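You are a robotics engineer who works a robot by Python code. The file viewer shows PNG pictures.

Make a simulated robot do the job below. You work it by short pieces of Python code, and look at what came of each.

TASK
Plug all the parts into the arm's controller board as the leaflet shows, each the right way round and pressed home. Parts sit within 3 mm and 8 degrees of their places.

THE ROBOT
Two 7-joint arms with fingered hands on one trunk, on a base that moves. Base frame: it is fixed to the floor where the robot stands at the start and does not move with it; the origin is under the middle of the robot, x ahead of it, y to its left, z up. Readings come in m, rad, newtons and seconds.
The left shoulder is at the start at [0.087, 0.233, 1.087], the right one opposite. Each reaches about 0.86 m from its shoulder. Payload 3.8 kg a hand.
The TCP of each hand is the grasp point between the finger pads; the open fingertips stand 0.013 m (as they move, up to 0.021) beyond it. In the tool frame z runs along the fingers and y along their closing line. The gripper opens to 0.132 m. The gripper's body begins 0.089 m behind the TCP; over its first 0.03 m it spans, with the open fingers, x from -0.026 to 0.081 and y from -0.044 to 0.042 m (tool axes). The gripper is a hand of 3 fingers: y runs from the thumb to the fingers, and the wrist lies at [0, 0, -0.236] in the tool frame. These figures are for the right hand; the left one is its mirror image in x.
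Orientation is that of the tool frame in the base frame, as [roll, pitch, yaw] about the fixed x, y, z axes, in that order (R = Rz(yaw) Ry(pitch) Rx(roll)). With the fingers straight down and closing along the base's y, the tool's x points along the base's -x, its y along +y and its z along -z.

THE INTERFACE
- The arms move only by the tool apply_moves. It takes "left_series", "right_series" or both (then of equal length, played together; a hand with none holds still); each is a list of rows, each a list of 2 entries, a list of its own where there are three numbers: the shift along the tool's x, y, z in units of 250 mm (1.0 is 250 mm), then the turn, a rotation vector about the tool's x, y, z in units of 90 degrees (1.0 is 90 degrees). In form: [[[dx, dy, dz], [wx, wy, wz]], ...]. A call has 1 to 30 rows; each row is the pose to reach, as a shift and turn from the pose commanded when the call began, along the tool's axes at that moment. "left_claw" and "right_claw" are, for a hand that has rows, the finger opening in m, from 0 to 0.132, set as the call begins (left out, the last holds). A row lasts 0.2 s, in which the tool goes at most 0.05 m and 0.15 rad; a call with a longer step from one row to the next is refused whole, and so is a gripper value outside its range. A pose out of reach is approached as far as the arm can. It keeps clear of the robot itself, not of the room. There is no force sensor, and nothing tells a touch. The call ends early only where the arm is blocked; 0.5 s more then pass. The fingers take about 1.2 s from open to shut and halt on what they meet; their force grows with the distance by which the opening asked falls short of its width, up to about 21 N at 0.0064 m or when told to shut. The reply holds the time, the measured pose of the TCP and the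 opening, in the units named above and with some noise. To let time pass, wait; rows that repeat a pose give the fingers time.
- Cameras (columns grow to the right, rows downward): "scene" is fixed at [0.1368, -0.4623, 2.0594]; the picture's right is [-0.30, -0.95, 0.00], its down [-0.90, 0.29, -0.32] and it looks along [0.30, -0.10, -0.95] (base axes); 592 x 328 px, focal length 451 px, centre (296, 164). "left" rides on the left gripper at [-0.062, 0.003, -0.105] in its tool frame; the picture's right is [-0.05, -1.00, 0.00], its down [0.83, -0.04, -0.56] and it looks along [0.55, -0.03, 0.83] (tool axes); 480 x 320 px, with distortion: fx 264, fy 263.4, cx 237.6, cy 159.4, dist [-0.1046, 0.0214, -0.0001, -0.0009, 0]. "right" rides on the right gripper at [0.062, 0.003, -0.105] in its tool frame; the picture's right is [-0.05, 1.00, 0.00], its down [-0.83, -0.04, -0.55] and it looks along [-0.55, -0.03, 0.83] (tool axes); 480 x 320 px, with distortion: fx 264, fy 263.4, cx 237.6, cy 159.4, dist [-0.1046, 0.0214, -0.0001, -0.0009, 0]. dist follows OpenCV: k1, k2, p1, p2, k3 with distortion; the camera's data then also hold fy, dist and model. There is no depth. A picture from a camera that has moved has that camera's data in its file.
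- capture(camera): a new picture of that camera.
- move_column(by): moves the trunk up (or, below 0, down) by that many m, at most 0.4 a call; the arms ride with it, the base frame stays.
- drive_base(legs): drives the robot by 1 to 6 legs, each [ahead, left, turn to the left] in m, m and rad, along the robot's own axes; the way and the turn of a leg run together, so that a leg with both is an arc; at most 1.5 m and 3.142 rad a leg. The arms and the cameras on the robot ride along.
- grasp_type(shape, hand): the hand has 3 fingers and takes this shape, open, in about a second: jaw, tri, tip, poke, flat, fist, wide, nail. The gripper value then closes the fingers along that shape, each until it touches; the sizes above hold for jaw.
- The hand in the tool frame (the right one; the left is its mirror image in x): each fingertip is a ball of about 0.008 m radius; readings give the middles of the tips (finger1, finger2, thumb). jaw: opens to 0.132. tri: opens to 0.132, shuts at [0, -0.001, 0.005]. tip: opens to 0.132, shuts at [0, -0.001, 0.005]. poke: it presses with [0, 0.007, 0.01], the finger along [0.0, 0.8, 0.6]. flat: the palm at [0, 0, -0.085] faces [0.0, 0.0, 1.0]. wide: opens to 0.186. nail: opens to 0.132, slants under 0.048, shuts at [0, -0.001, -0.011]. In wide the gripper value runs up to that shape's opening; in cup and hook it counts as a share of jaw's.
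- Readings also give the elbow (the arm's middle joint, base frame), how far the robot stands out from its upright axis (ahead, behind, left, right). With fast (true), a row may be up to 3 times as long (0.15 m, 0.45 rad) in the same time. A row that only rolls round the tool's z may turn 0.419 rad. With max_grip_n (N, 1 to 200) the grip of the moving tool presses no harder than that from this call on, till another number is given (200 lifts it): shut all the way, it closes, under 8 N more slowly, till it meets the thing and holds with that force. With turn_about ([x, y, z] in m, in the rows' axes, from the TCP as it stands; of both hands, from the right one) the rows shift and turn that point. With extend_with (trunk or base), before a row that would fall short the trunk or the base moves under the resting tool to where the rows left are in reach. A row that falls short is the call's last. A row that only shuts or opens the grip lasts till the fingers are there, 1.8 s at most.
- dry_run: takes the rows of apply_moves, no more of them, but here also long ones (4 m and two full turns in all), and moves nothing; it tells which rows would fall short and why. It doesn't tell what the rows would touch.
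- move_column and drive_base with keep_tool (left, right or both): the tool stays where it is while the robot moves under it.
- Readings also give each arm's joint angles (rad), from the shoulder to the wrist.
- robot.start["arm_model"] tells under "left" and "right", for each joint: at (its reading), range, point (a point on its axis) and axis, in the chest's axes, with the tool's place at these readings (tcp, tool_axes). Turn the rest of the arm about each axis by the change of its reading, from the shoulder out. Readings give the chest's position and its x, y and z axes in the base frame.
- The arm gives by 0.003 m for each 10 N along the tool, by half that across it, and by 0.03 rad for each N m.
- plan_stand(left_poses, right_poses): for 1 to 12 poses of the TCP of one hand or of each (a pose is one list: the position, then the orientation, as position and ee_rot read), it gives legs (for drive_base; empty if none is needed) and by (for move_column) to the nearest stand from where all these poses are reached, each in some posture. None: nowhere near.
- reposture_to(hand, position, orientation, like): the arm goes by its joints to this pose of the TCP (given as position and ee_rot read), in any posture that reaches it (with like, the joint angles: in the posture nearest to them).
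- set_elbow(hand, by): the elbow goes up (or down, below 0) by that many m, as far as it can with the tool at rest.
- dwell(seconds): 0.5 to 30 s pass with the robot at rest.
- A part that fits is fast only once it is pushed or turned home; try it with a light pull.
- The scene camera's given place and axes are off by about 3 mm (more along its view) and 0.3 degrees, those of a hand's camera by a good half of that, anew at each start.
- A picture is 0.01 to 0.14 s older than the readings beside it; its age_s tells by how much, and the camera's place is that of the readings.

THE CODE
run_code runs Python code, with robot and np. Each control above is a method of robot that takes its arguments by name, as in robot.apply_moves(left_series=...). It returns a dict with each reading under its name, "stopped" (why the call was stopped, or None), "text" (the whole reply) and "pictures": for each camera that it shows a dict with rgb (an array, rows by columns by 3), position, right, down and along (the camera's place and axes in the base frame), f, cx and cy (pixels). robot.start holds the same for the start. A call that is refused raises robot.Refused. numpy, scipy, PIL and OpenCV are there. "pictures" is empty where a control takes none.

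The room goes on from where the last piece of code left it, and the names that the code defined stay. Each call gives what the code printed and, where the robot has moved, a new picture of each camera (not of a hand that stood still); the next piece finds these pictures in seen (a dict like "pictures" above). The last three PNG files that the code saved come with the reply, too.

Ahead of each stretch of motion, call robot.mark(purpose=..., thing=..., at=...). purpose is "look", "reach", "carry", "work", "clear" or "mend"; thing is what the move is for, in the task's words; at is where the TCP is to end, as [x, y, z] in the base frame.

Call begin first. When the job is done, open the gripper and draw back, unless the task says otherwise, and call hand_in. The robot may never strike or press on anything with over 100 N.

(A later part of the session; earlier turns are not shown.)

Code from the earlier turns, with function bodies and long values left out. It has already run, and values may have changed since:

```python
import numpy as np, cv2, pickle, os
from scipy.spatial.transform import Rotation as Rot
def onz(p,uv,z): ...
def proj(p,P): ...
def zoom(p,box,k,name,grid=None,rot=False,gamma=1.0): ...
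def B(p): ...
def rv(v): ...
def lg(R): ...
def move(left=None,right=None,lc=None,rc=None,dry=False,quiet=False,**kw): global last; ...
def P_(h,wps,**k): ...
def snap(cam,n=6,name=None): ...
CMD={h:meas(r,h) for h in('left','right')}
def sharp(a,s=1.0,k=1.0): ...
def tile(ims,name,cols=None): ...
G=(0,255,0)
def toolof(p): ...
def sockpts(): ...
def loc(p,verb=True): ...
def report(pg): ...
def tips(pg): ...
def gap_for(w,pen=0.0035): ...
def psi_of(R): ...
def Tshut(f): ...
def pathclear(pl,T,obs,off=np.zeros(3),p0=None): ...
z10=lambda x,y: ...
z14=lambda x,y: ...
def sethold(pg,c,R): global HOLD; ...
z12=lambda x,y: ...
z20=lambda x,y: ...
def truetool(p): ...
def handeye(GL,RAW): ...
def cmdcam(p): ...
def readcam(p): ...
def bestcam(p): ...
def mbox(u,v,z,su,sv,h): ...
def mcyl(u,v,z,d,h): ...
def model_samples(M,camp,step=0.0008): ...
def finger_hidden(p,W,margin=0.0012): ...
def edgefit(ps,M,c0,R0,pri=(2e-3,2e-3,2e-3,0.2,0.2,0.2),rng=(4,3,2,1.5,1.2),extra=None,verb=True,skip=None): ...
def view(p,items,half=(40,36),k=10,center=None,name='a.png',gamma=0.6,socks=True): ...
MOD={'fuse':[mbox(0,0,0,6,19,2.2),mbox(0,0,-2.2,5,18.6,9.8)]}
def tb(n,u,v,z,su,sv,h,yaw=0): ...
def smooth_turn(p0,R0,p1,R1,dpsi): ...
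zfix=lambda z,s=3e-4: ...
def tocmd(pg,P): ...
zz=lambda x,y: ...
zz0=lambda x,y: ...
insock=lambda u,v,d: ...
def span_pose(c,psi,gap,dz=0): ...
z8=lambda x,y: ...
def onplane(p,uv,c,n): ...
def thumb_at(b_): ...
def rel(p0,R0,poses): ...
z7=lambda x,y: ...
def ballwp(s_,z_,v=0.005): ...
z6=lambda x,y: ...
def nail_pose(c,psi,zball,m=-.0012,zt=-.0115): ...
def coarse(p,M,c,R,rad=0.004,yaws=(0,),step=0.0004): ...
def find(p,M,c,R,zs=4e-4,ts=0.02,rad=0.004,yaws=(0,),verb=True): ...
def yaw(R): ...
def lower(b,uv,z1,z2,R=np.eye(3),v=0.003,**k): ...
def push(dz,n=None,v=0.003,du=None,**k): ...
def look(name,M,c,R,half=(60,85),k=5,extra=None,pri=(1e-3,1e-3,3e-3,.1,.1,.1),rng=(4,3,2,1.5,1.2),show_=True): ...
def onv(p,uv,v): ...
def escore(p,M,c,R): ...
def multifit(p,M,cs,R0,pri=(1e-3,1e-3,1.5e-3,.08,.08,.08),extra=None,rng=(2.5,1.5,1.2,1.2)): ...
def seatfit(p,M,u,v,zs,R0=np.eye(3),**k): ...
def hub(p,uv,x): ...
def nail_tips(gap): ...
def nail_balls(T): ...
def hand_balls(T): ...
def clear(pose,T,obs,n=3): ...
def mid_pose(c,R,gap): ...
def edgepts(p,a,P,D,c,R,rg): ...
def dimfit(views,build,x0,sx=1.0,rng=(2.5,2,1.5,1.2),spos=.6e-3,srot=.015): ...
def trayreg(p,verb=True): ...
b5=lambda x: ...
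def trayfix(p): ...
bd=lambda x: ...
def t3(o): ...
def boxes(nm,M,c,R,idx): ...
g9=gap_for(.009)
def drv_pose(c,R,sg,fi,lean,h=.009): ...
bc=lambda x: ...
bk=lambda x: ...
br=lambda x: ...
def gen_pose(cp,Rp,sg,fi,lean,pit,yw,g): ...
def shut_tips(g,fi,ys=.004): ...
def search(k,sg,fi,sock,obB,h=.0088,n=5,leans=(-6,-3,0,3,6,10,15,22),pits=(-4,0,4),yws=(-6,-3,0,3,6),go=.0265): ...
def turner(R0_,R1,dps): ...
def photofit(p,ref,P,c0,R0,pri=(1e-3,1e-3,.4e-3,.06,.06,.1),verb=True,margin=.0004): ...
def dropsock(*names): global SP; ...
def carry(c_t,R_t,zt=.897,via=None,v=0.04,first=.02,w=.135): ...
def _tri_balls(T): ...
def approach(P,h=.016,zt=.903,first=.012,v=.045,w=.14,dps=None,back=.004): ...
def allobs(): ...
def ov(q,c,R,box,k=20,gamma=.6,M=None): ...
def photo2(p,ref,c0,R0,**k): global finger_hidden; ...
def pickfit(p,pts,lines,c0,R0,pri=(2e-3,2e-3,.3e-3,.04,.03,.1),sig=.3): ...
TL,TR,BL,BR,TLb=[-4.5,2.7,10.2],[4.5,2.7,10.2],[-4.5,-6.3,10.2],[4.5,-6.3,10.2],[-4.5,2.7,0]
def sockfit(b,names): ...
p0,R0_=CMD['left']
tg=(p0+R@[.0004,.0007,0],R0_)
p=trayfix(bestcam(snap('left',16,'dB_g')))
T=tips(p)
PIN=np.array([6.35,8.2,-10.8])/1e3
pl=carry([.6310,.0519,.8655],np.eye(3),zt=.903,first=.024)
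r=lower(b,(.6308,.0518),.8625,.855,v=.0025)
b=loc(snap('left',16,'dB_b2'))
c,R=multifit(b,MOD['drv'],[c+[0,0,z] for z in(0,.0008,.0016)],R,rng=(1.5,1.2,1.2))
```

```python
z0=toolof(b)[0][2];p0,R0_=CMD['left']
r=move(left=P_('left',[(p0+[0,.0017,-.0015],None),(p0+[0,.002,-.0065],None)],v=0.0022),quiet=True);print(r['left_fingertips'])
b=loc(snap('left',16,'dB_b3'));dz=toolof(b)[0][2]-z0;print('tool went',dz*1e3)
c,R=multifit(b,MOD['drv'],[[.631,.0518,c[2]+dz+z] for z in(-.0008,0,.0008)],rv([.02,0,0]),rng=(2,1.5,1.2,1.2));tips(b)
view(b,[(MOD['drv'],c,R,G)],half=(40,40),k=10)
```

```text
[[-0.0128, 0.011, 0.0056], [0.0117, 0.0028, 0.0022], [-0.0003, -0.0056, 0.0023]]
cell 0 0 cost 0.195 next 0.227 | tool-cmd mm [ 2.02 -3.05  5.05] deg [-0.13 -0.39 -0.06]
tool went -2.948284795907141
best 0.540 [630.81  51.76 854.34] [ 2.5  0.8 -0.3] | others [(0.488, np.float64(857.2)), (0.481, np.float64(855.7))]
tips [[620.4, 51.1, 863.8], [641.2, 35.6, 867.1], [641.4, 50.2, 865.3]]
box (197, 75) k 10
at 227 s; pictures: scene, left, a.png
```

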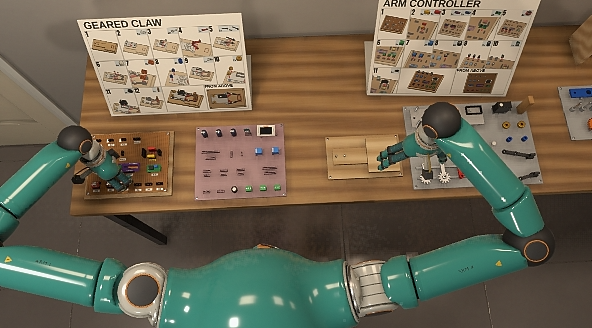

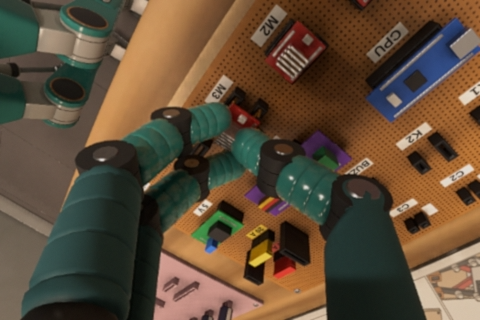

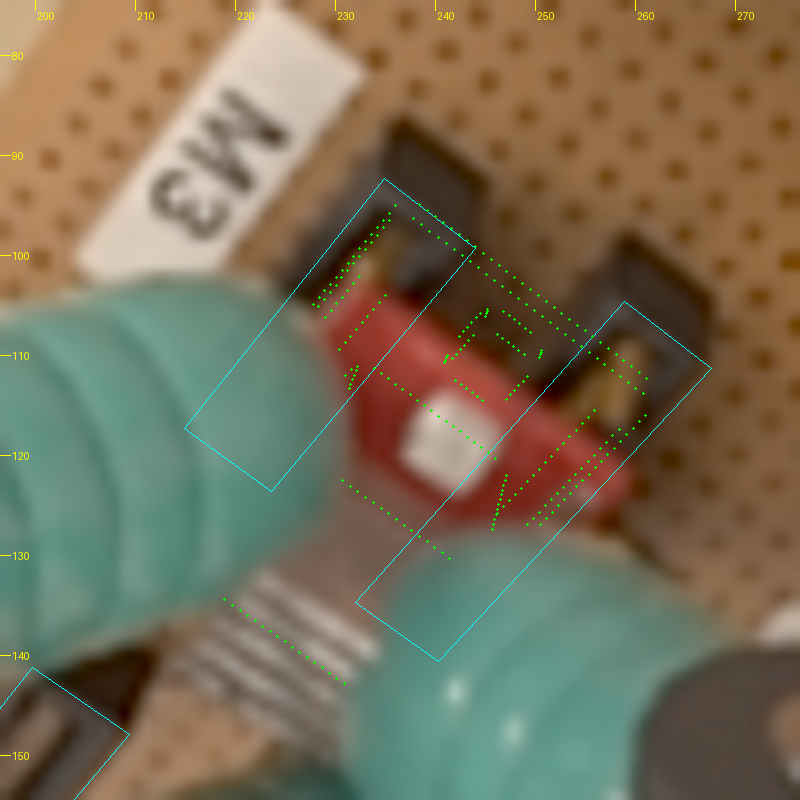

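```python
best=[]
for roll in(12,16,20,24):
    R0q=rv([np.radians(roll),0,0]);pot=onz(b,(241.2,118.6),.8605+roll*.00008);c0q=pot-R0q@[0,.0076,.0023]
    for dz in(-.001,0,.001):
        cc,RR=edgefit(b,MOD['drv'],c0q+dz*np.array([-.3,.55,1]),R0q,rng=(2,1.5,1.2,1.2),pri=(1e-3,1e-3,1e-3,.06,.06,.06),verb=False);best.append((escore(b,MOD['drv'],cc,RR),cc,RR))
best.sort(key=lambda x:-x[0])
for s,cc,RR in best[:5]:print(round(s,3),np.round(cc*1e3,2),np.round(Rot.from_matrix(RR).as_euler('xyz',degrees=True),1))
_,c,R=best[0];T=tips(b);print('rel',np.round((T-c)@R*1e3-[0,-1.8,0],1).tolist())
for s,L in((6.35,8.9),(-6.35,6.35)):print('pin tips',[np.round((c+R@np.array([s,y,-11])/1e3)*1e3,1).tolist() for y in(L,-L)],proj(b,c+R@np.array([s,L,-11])/1e3))
view(b,[(MOD['drv'],c,R,G)],half=(35,38),k=12);zoom(sharp(b['rgb'],1,.5),(220,80,275,130),18,'b.png',grid=5,gamma=.45)
```

```text
0.964 [630.82  49.66 856.03] [18.1 -0.1 -3.6]
0.955 [630.62  50.65 857.28] [18.4 -1.  -2.9]
0.954 [630.7   50.65 856.84] [20.9 -0.8 -2.6]
0.947 [630.64  52.37 858.41] [23.9 -1.2  1. ]
0.936 [630.89  50.94 856.42] [29.2  1.2  1.2]
tips [[620.4, 51.1, 863.8], [641.2, 35.6, 867.1], [641.4, 50.2, 865.3]]
rel [[-10.4, 4.9, 7.2], [11.2, -7.5, 14.7], [10.6, 5.8, 8.4]]
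pin tips [[637.9, 61.1, 848.3], [636.9, 44.2, 842.8]] [261.0816 109.5916]
pin tips [[625.1, 59.5, 847.5], [624.3, 47.4, 843.6]] [238.7683  95.621 ]
box (200, 82) k 12
at 227 s; pictures: a.png, b.png
```

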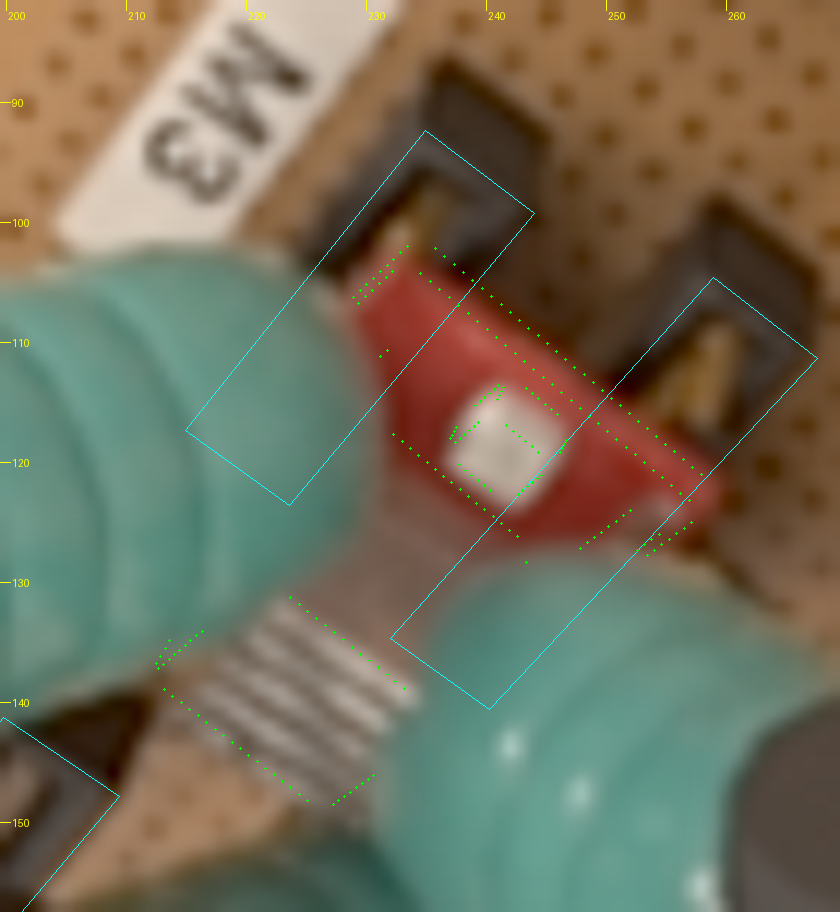

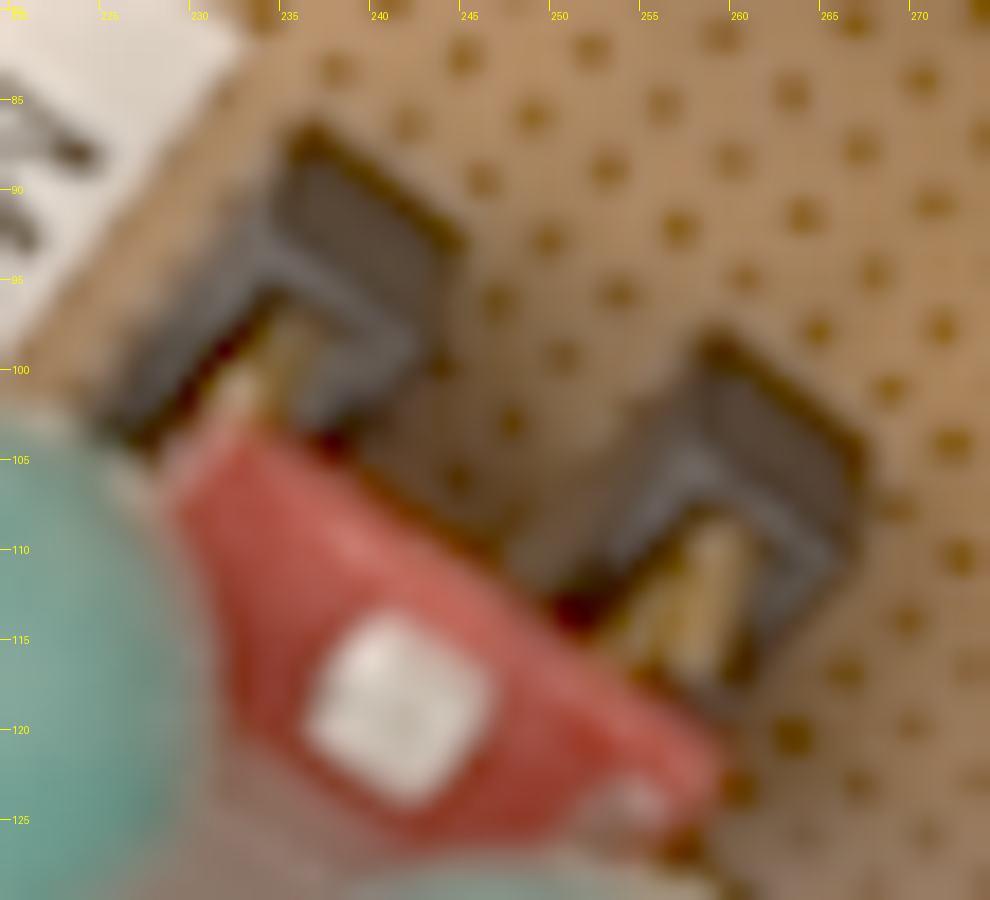

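```python
cT,RT_=c.copy(),R.copy();p0,R0_=CMD['left'];e=toolof(b)[0]-p0-np.array([.0003,-.0005,-.0009])
robot.mark(purpose='mend',thing='third red driver',at=B(p0+e))
p1=p0+e*[.6,.9,1]+[0,0,.001]
r=move(left=[(p0+(p1-p0)*.5,R0_),(p1,R0_),(p1+[0,0,.002],R0_),(p1+[0,.001,.004],R0_)],lc=0.009,max_grip_n=21,quiet=True);print(r['left_fingertips'])
b=loc(snap('left',16,'dB_b4'))
def rollsearch(b,c0,rolls,dzs=(-.001,0,.001),n=4):
    best=[]
    for roll in rolls:
        for dz in dzs:
          for dv in(-.001,0,.001):
            cc,RR=edgefit(b,MOD['drv'],c0+dz*np.array([-.3,.55,1])+[0,dv,0],rv([np.radians(roll),0,0]),rng=(2,1.5,1.2),pri=(1e-3,1e-3,1e-3,.06,.06,.06),verb=False);best.append((escore(b,MOD['drv'],cc,RR),cc,RR))
    best.sort(key=lambda x:-x[0])
    for s,cc,RR in best[:n]:print(round(s,3),np.round(cc*1e3,2),np.round(Rot.from_matrix(RR).as_euler('xyz',degrees=True),1))
    return best[0][1:]
c,R=rollsearch(b,np.array([.6308,.0502,.8566]),(10,15,20));T=tips(b);print('rel',np.round((T-c)@R*1e3,1).tolist())
view(b,[(MOD['drv'],c,R,G)],half=(35,38),k=12)
```

```text
[[-0.0118, 0.0153, 0.0058], [0.0117, 0.0064, 0.0029], [0.0007, -0.0093, 0.0019]]
cell 0 0 cost 0.208 next 0.244 | tool-cmd mm [ 0.57 -0.44 -1.74] deg [-0.03 -0.16  0.08]
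0.898 [631.    49.37 857.69] [11.4  1.4  0.3]
0.894 [630.92  49.39 857.58] [12.2  1.5  0.1]
0.889 [630.77  50.46 856.68] [20.7  3.   2.8]
0.878 [631.29  48.94 856.79] [11.8  0.5  0.1]
tips [[617.0, 49.1, 868.5], [637.7, 34.9, 871.1], [644.6, 52.7, 869.3]]
rel [[-14.3, 1.9, 10.3], [6.3, -11.5, 16.2], [13.4, 5.6, 11.1]]
box (199, 82) k 12
at 228 s; pictures: scene, left, a.png
```

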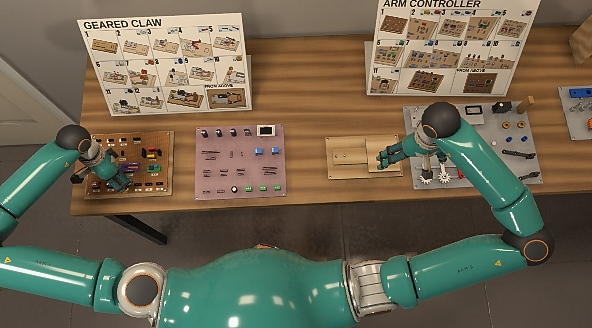

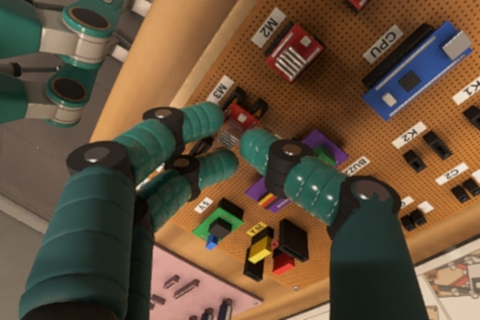

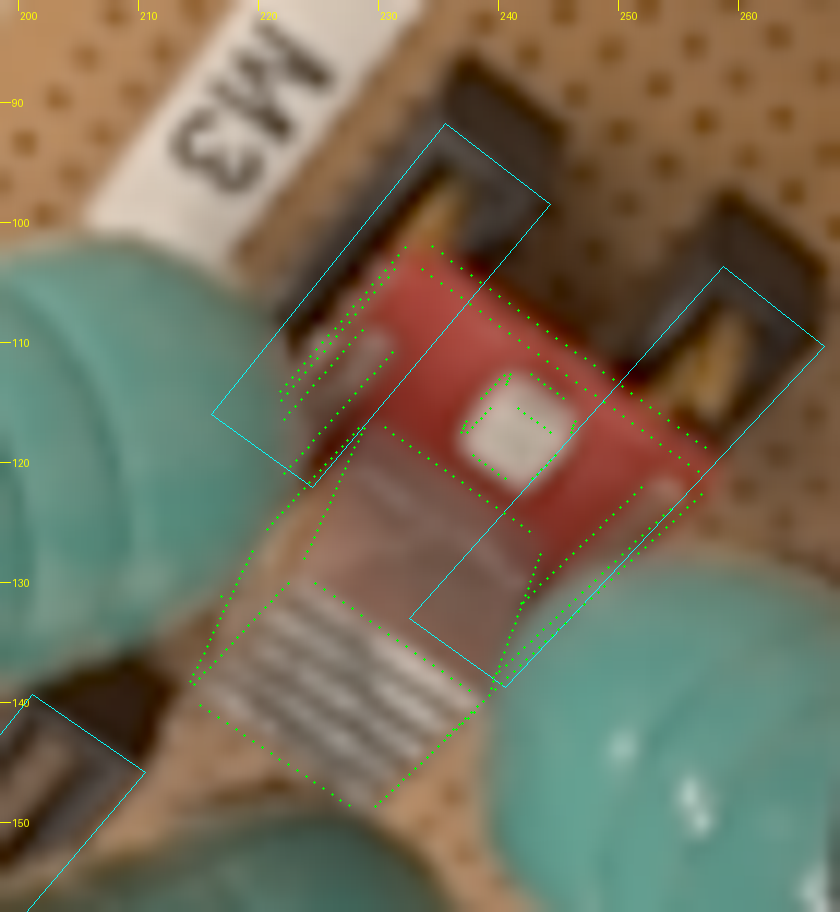

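```python
cT,RT_=c.copy(),R.copy()
P=gen_pose(cT+RT_@[.0006,-.0008,.0087],np.eye(3),-1,0,8,.5,-2,g9);tg=tocmd(b,P);print((tg[0]-CMD['left'][0])*1e3)
r=move(left=[(CMD['left'][0]*.5+tg[0]*.5+[0,0,.001],tg[1]),tg,tg],lc=0.0125,quiet=True)
b=loc(snap('left',12,'dB_b5'));c,R=edgefit(b,MOD['drv'],cT,RT_,rng=(2,1.5,1.2),pri=(1e-3,1e-3,.5e-3,.05,.05,.05));T=tips(b);print('rel',np.round((T-c)@R*1e3-[0,-1.8,0],1).tolist())
view(b,[(MOD['drv'],c,R,G)],half=(35,38),k=12)
```

```text
[-2.3828 -6.6298 -1.6781]
cell 0 0 cost 0.216 next 0.259 | tool-cmd mm [ 0.15 -0.31 -1.67] deg [-0.2  -0.36  0.24]
fit [631.05  48.98 858.15] rpy [10.1  1.2 -0.8] | n 215 med 0.29 sd [0.1  0.27 0.38] [1.6 0.7 0.6]
tips [[614.0, 43.8, 867.1], [629.1, 23.9, 869.2], [645.2, 48.3, 865.0]]
rel [[-17.2, -2.0, 9.4], [-1.8, -21.0, 15.2], [14.0, 2.6, 7.1]]
box (210, 78) k 12
at 229 s; pictures: scene, left, a.png
```

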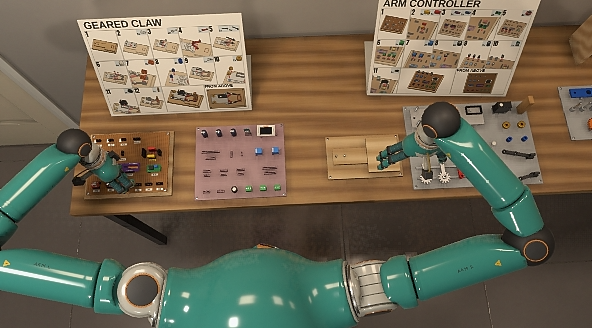

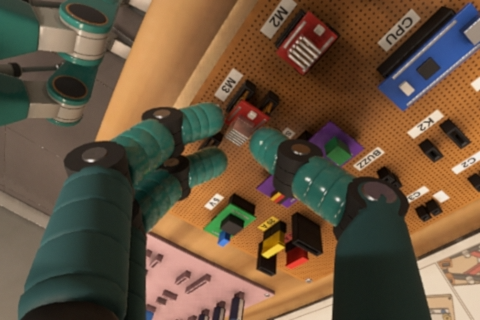

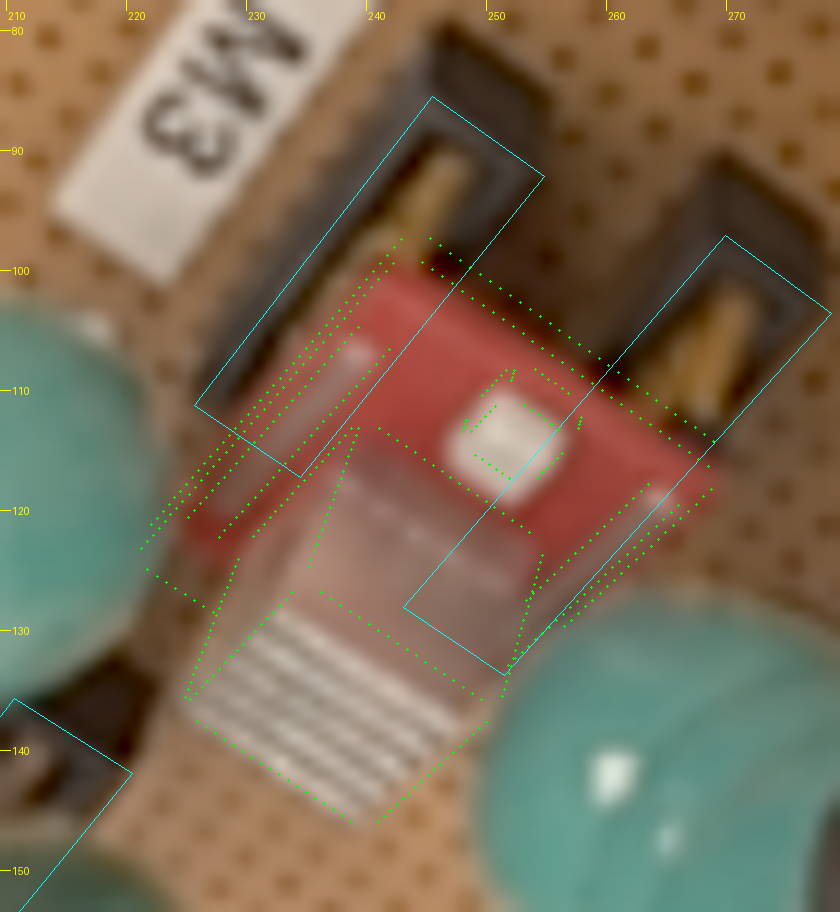

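```python
c,R=pickfit(b,[(TL,(233,128.6)),(TR,(248,137.7)),(BR,(239,146.6)),(BL,(224.7,136.8)),([0,7.6,2.3],(251.4,115)),([-7.65,10.2,0],(240.3,100.5)),([7.65,10.2,0],(269.3,118.3)),([-7.65,-10.2,0],(223.8,121.8))],[],c,R,pri=(3e-3,3e-3,2e-3,.3,.1,.1),sig=.4)
c,R=edgefit(b,MOD['drv'],c,R,rng=(1.2,1.2),pri=(1e-3,1e-3,.5e-3,.03,.03,.05));T=tips(b);print('rel',np.round((T-c)@R*1e3-[0,-1.8,0],1).tolist())
for s,L in((6.35,8.9),(-6.35,6.35)):print('pin tips',[np.round((c+R@np.array([s,y,-11])/1e3)*1e3,1).tolist() for y in(L,-L)],proj(b,c+R@np.array([s,L,-11])/1e3))
view(b,[(MOD['drv'],c,R,G)],half=(35,38),k=12)
```

```text
pick [631.34  48.98 857.25] [21.5 -1.2  2.8] res [-0.9 -0.6  0.7  0.6  1.1 -0.4 -0.3 -0.2 -0.5  0.7  0.7 -0.3 -0.4  0.  -0.4  0.1] sd [0.2  0.46 0.76] [0.8 0.8 0.5]
fit [631.28  48.62 857.03] rpy [21.5 -0.9  0.7] | n 239 med 0.30 sd [0.1  0.24 0.38] [0.9 0.7 0.5]
tips [[614.0, 43.8, 867.1], [629.1, 23.9, 869.2], [645.2, 48.3, 865.0]]
rel [[-17.2, 1.3, 11.3], [-2.3, -16.7, 20.3], [14.0, 4.2, 7.4]]
pin tips [[637.6, 61.0, 850.1], [637.9, 44.4, 843.6]] [271.2693 103.426 ]
pin tips [[624.9, 58.5, 849.0], [625.2, 46.7, 844.4]] [247.5394  91.236 ]
box (210, 78) k 12
at 229 s; pictures: a.png
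```

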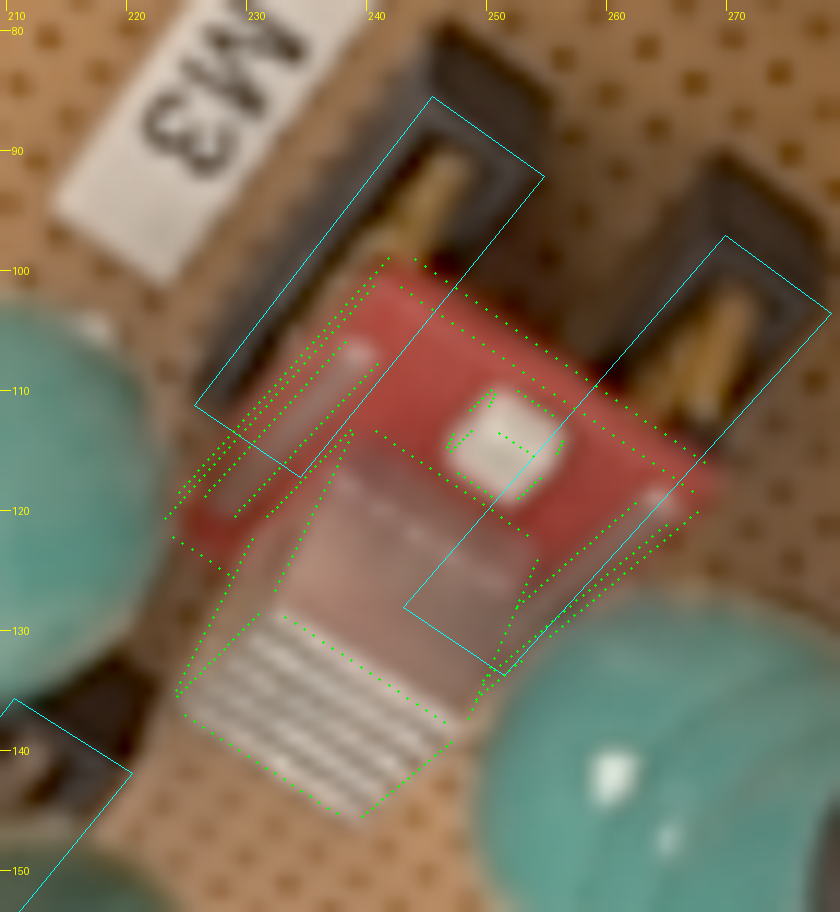

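```python
cT,RT_=c.copy(),R.copy();p0,R0_=CMD['left'];tg=(p0+[.0022,-.0011,-.0010],R0_)
r=move(left=[tg],quiet=True)
r=move(left=[tg]*5,lc=0.0,max_grip_n=13,quiet=True);print(r['left_fingertips'])
b=loc(snap('left',12,'dB_b6'));c,R=edgefit(b,MOD['drv'],cT,RT_,rng=(2,1.5,1.2),pri=(1e-3,1e-3,.5e-3,.05,.05,.05));T=tips(b);print('rel',np.round((T-c)@R*1e3-[0,-1.8,0],1).tolist())
view(b,[(MOD['drv'],c,R,G)],half=(35,38),k=12)
```

```text
[[-0.0122, 0.0109, 0.0055], [0.0123, 0.0022, 0.0033], [-0.0008, -0.0082, 0.0034]]
cell 0 0 cost 0.216 next 0.274 | tool-cmd mm [ 0.45 -0.15 -1.68] deg [-0.19 -0.31  0.23]
fit [631.08  48.85 857.06] rpy [24.3  0.7  1.1] | n 154 med 0.28 sd [0.14 0.27 0.41] [1.1 1.4 0.9]
tips [[620.4, 44.9, 864.9], [640.9, 29.0, 867.9], [642.7, 45.5, 865.4]]
rel [[-10.9, 1.6, 8.6], [9.3, -11.9, 18.3], [11.5, 2.0, 9.2]]
box (207, 74) k 12
at 232 s; pictures: scene, left, a.png
```

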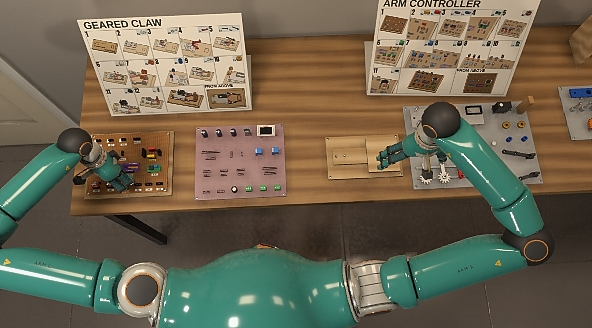

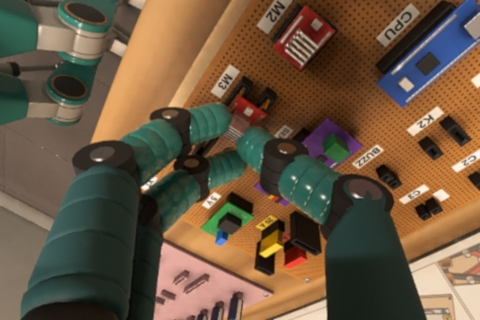

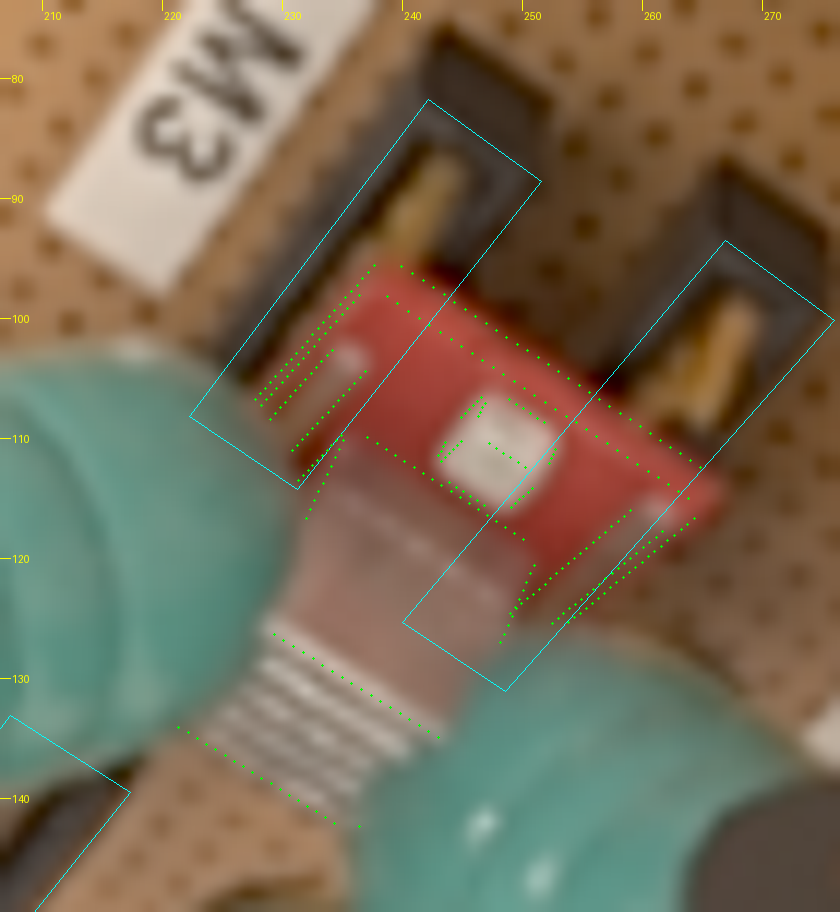

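```python
p0,R0_=CMD['left'];piv=p0+R0_@[-.006,0,.0045];Q=rv([np.radians(-8),0,0])
p1=piv+Q@(p0-piv)+[0,.0070,.0036]
r=move(left=P_('left',[(p1,Q@R0_)],v=0.002,w=.04),quiet=True);print(r['left_fingertips'])
b=loc(snap('left',16,'dB_b7'));T=tips(b);m=(T[0]+T[2])/2;best=[]
for roll in(-5,0,5,10,15,20):
    Rq=rv([np.radians(roll),0,0])
    for dv in(-.001,0,.001):
        cc,RR=edgefit(b,MOD['drv'],m-Rq@[.0003,dv,.0089],Rq,rng=(2,1.5,1.2),pri=(1e-3,1e-3,.7e-3,.06,.06,.06),verb=False);best.append((escore(b,MOD['drv'],cc,RR),cc,RR))
best.sort(key=lambda x:-x[0])
for s,cc,RR in best[:4]:print(round(s,3),np.round(cc*1e3,2),np.round(Rot.from_matrix(RR).as_euler('xyz',degrees=True),1))
_,c,R=best[0];print('rel',np.round((T-c)@R*1e3-[0,-1.8,0],1).tolist())
for s,L in((6.35,8.9),(-6.35,6.35)):print('pin tips',[np.round((c+R@np.array([s,y,-11])/1e3)*1e3,1).tolist() for y in(L,-L)],proj(b,c+R@np.array([s,L,-11])/1e3))
view(b,[(MOD['drv'],c,R,G)],half=(35,38),k=12)
```

```text
[[-0.0118, 0.011, 0.0057], [0.0119, 0.0025, 0.0033], [-0.0008, -0.0082, 0.0034]]
cell 0 0 cost 0.213 next 0.264 | tool-cmd mm [ 0.28  0.16 -1.38] deg [0.3  0.07 0.15]
tips [[620.3, 51.8, 869.0], [640.2, 37.1, 874.0], [642.5, 52.8, 869.3]]
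1.061 [631.04  52.36 860.27] [-2.4 -1.6  1.5]
1.06 [630.79  54.6  860.55] [12.4 -1.8  3.7]
1.06 [630.66  55.13 861.02] [14.1 -2.5  3.6]
1.055 [631.    52.64 860.44] [-1.4 -1.3  1.8]
rel [[-10.5, 1.2, 9.0], [9.2, -14.3, 12.8], [11.7, 1.6, 8.7]]
pin tips [[637.5, 60.9, 849.1], [637.9, 43.2, 849.8]] [262.9423 104.0066]
pin tips [[624.9, 58.1, 848.8], [625.2, 45.4, 849.4]] [239.4099  93.0475]
box (205, 77) k 12
at 233 s; pictures: scene, left, a.png
```

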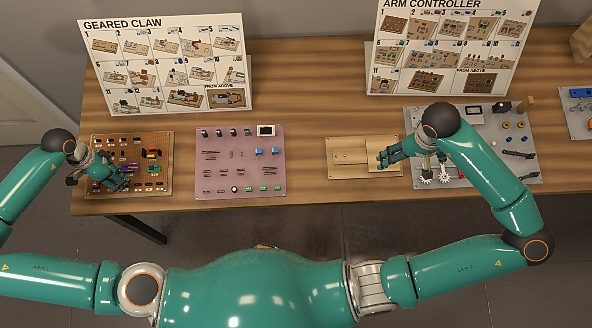

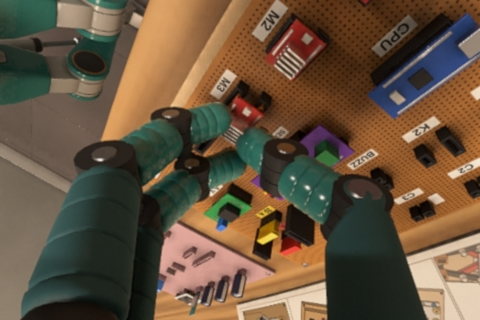

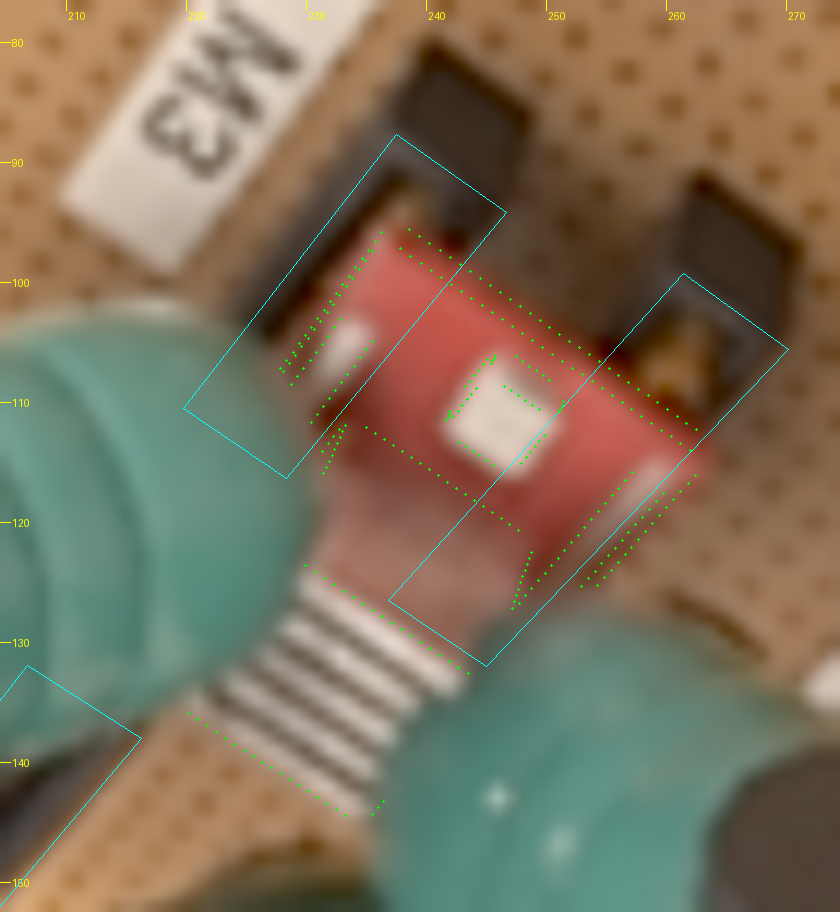

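```python
def drvfit(b,fi,h=.0085,t=0,rolls=(-8,-3,2,7,14),n=3):
    T=tips(b);m=(T[fi]+T[2])/2;best=[]
    for roll in rolls:
        Rq=rv([np.radians(roll),0,0])
        for dv in(-.001,0,.001):
            cc,RR=edgefit(b,MOD['drv'],m-Rq@[.0003,t+dv,h],Rq,rng=(2,1.5,1.2),pri=(1e-3,1e-3,.7e-3,.06,.06,.06),verb=False,extra=lambda c_,R_:((c_+R_@[0,0,-.011])[:2]-[.631,.0518])/8e-4);best.append((escore(b,MOD['drv'],cc,RR),cc,RR))
    best.sort(key=lambda x:-x[0])
    for s,cc,RR in best[:n]:print(round(s,3),np.round(cc*1e3,2),np.round(Rot.from_matrix(RR).as_euler('xyz',degrees=True),1))
    _,c,R=best[0];print('rel',np.round((T-c)@R*1e3-[0,-1.8,0],1).tolist(),'pins',np.round((c+R@[0,0,-.011])*1e3,1));return c,R
robot.mark(purpose='work',thing='third red driver',at=B([.635,.049,.868]))
z0=toolof(b)[0][2];p0,R0_=CMD['left']
r=move(left=P_('left',[(p0+[-.0001,-.0011,0],None),(p0+[-.0001,-.0009,-.0055],None)],v=0.002),quiet=True);print(r['left_fingertips'])
b=loc(snap('left',16,'dB_b8'));dz=toolof(b)[0][2]-z0;print('tool went',dz*1e3)
c,R=drvfit(b,0);view(b,[(MOD['drv'],c,R,G)],half=(35,38),k=12)
```

```text
[[-0.0121, 0.0124, 0.0057], [0.0118, 0.0005, 0.0032], [0.0003, -0.0057, 0.0038]]
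cell 0 0 cost 0.203 next 0.265 | tool-cmd mm [ 0.88 -0.21  0.84] deg [ 0.25 -0.04  0.15]
tool went -3.276192632919117
tips [[619.5, 50.1, 865.9], [642.4, 36.9, 870.4], [641.5, 49.3, 866.4]]
0.987 [630.99  50.63 857.36] [11.7 -0.9  0.4]
0.955 [630.56  50.45 857.08] [12.  -0.7 -0.3]
0.947 [630.53  50.27 858.11] [ 5.4 -0.4 -0. ]
rel [[-11.4, 3.2, 8.6], [11.5, -9.1, 15.4], [10.6, 2.2, 8.9]] pins [631.1  52.9 846.6]
box (203, 77) k 12
at 234 s; pictures: scene, left, a.png
```

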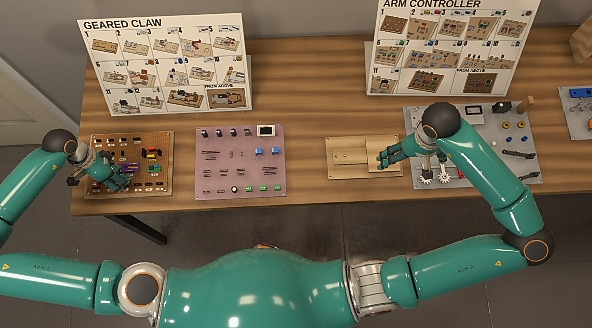

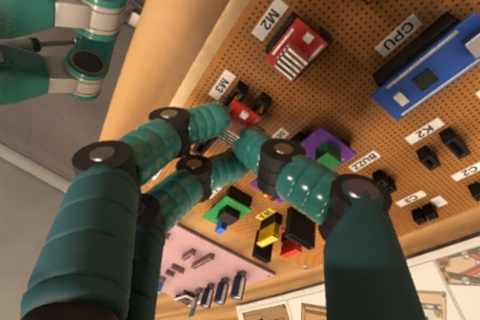

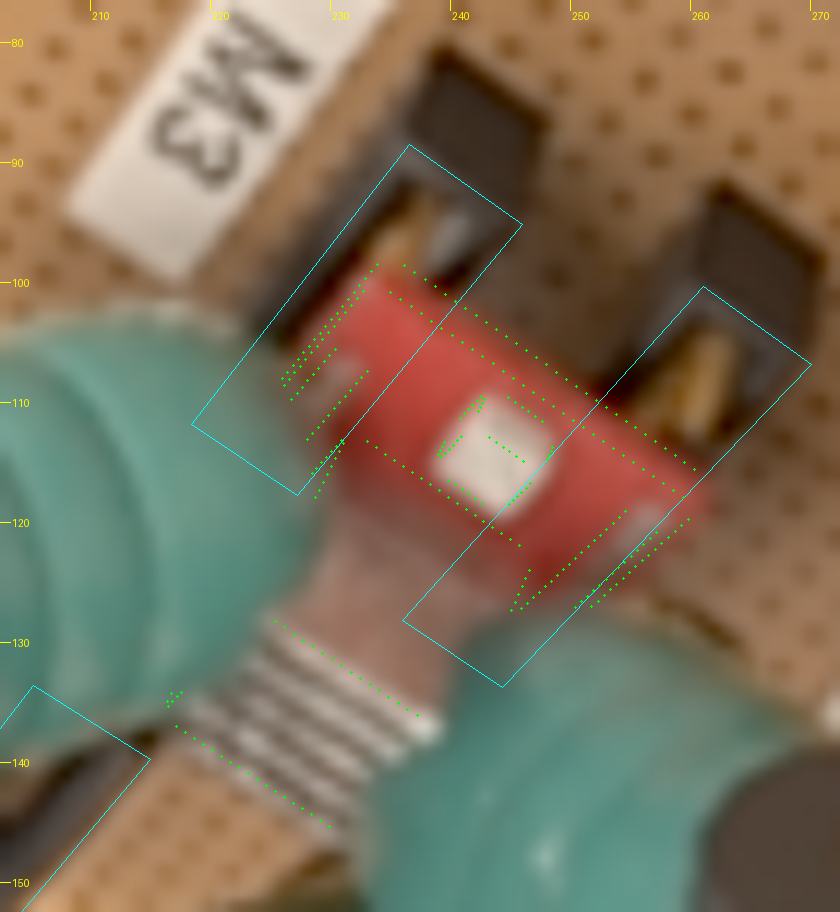

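```python
def step(d,name,fi=0,rows=None,**k):
    global b,c,R
    z0=toolof(b)[0];p0,R0_=CMD['left']
    r=move(left=P_('left',[(p0+np.array(d)/1e3,None)],v=0.002),quiet=True,**k);print(r['left_fingertips'])
    b=loc(snap('left',16,name));print('tool went',(toolof(b)[0]-z0)*1e3)
    c,R=drvfit(b,fi);view(b,[(MOD['drv'],c,R,G)],half=(35,38),k=12)
step([.8,3.2,1.2],'dB_b9')
```

```text
[[-0.0129, 0.0119, 0.0059], [0.0118, 0.0005, 0.0032], [0.0003, -0.0047, 0.0032]]
cell 0 0 cost 0.198 next 0.262 | tool-cmd mm [ 0.79 -1.94  0.08] deg [ 0.07 -0.02  0.15]
tool went [0.7165 1.4719 0.4334]
tips [[620.2, 52.4, 865.9], [643.1, 38.4, 870.8], [641.4, 50.4, 867.6]]
1.04 [630.84  50.81 858.97] [ 0.5 -2.   0.7]
1.036 [630.84  50.89 858.93] [ 1.7 -1.9  0.8]
1.03 [630.83  50.98 858.93] [ 2.5 -1.9  0.9]
rel [[-10.4, 3.6, 7.2], [12.5, -10.7, 11.5], [10.8, 1.4, 8.2]] pins [631.2  50.9 848. ]
box (200, 79) k 12
at 236 s; pictures: scene, a.png
```

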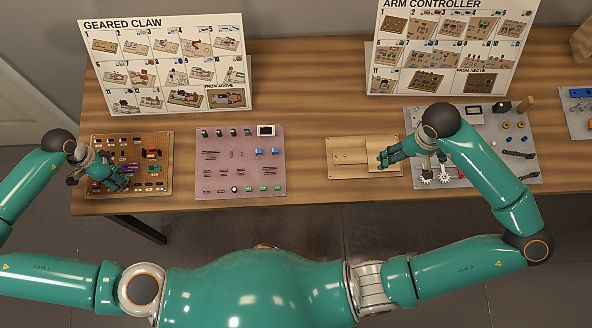

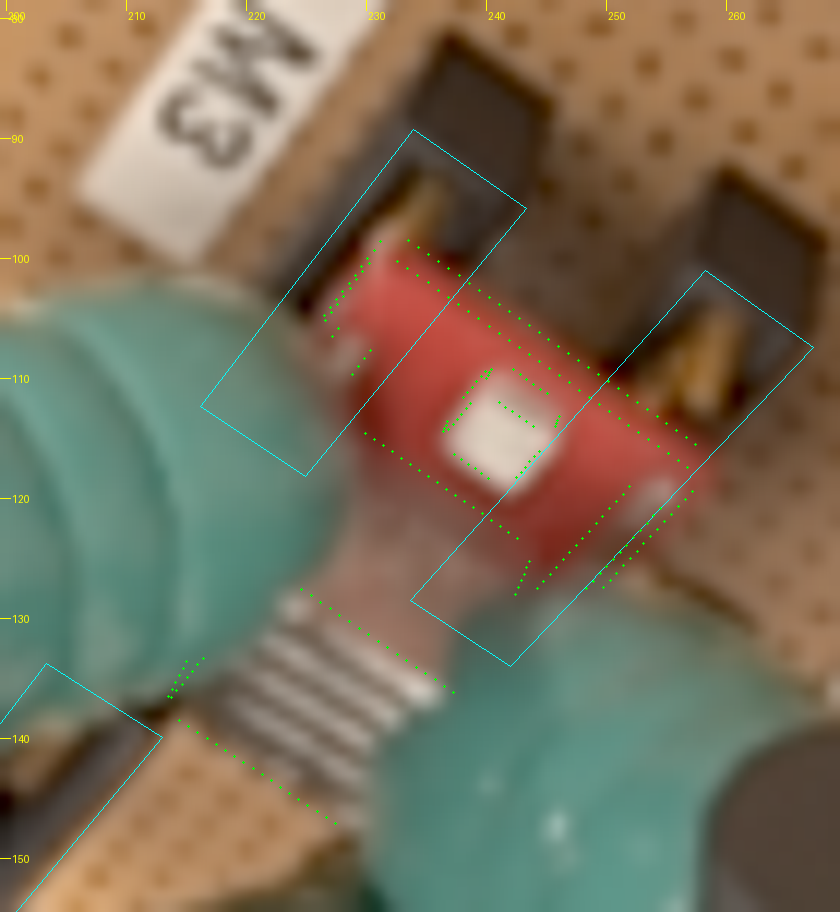

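```python
bo=b;step([0,.6,-3.5],'dB_b10')
tile([zoom(sharp(q['rgb'],1,.5),(210,80,275,152),10,None,grid=10,gamma=.55) for q in(bo,b)],'b.png')
```

```text
[[-0.0129, 0.0119, 0.0059], [0.0121, 0.0021, 0.0026], [0.0003, -0.0047, 0.0032]]
cell 0 0 cost 0.201 next 0.261 | tool-cmd mm [ 0.83 -2.23  3.08] deg [-0.13 -0.23  0.2 ]
tool went [ 0.04    0.302  -0.4953]
tips [[620.2, 52.7, 865.3], [642.0, 37.8, 871.4], [641.4, 50.7, 867.1]]
0.96 [630.56  50.32 858.4 ] [ 1.8 -1.4  0.3]
0.871 [631.24  51.63 857.62] [7.2 0.  0.5]
0.856 [630.81  51.84 857.88] [ 7.2 -0.6  1.8]
rel [[-10.2, 4.4, 7.1], [11.7, -10.4, 13.1], [11.1, 2.4, 8.4]] pins [630.8  50.7 847.4]
box (198, 80) k 12
at 236 s; pictures: scene, a.png, b.png
```

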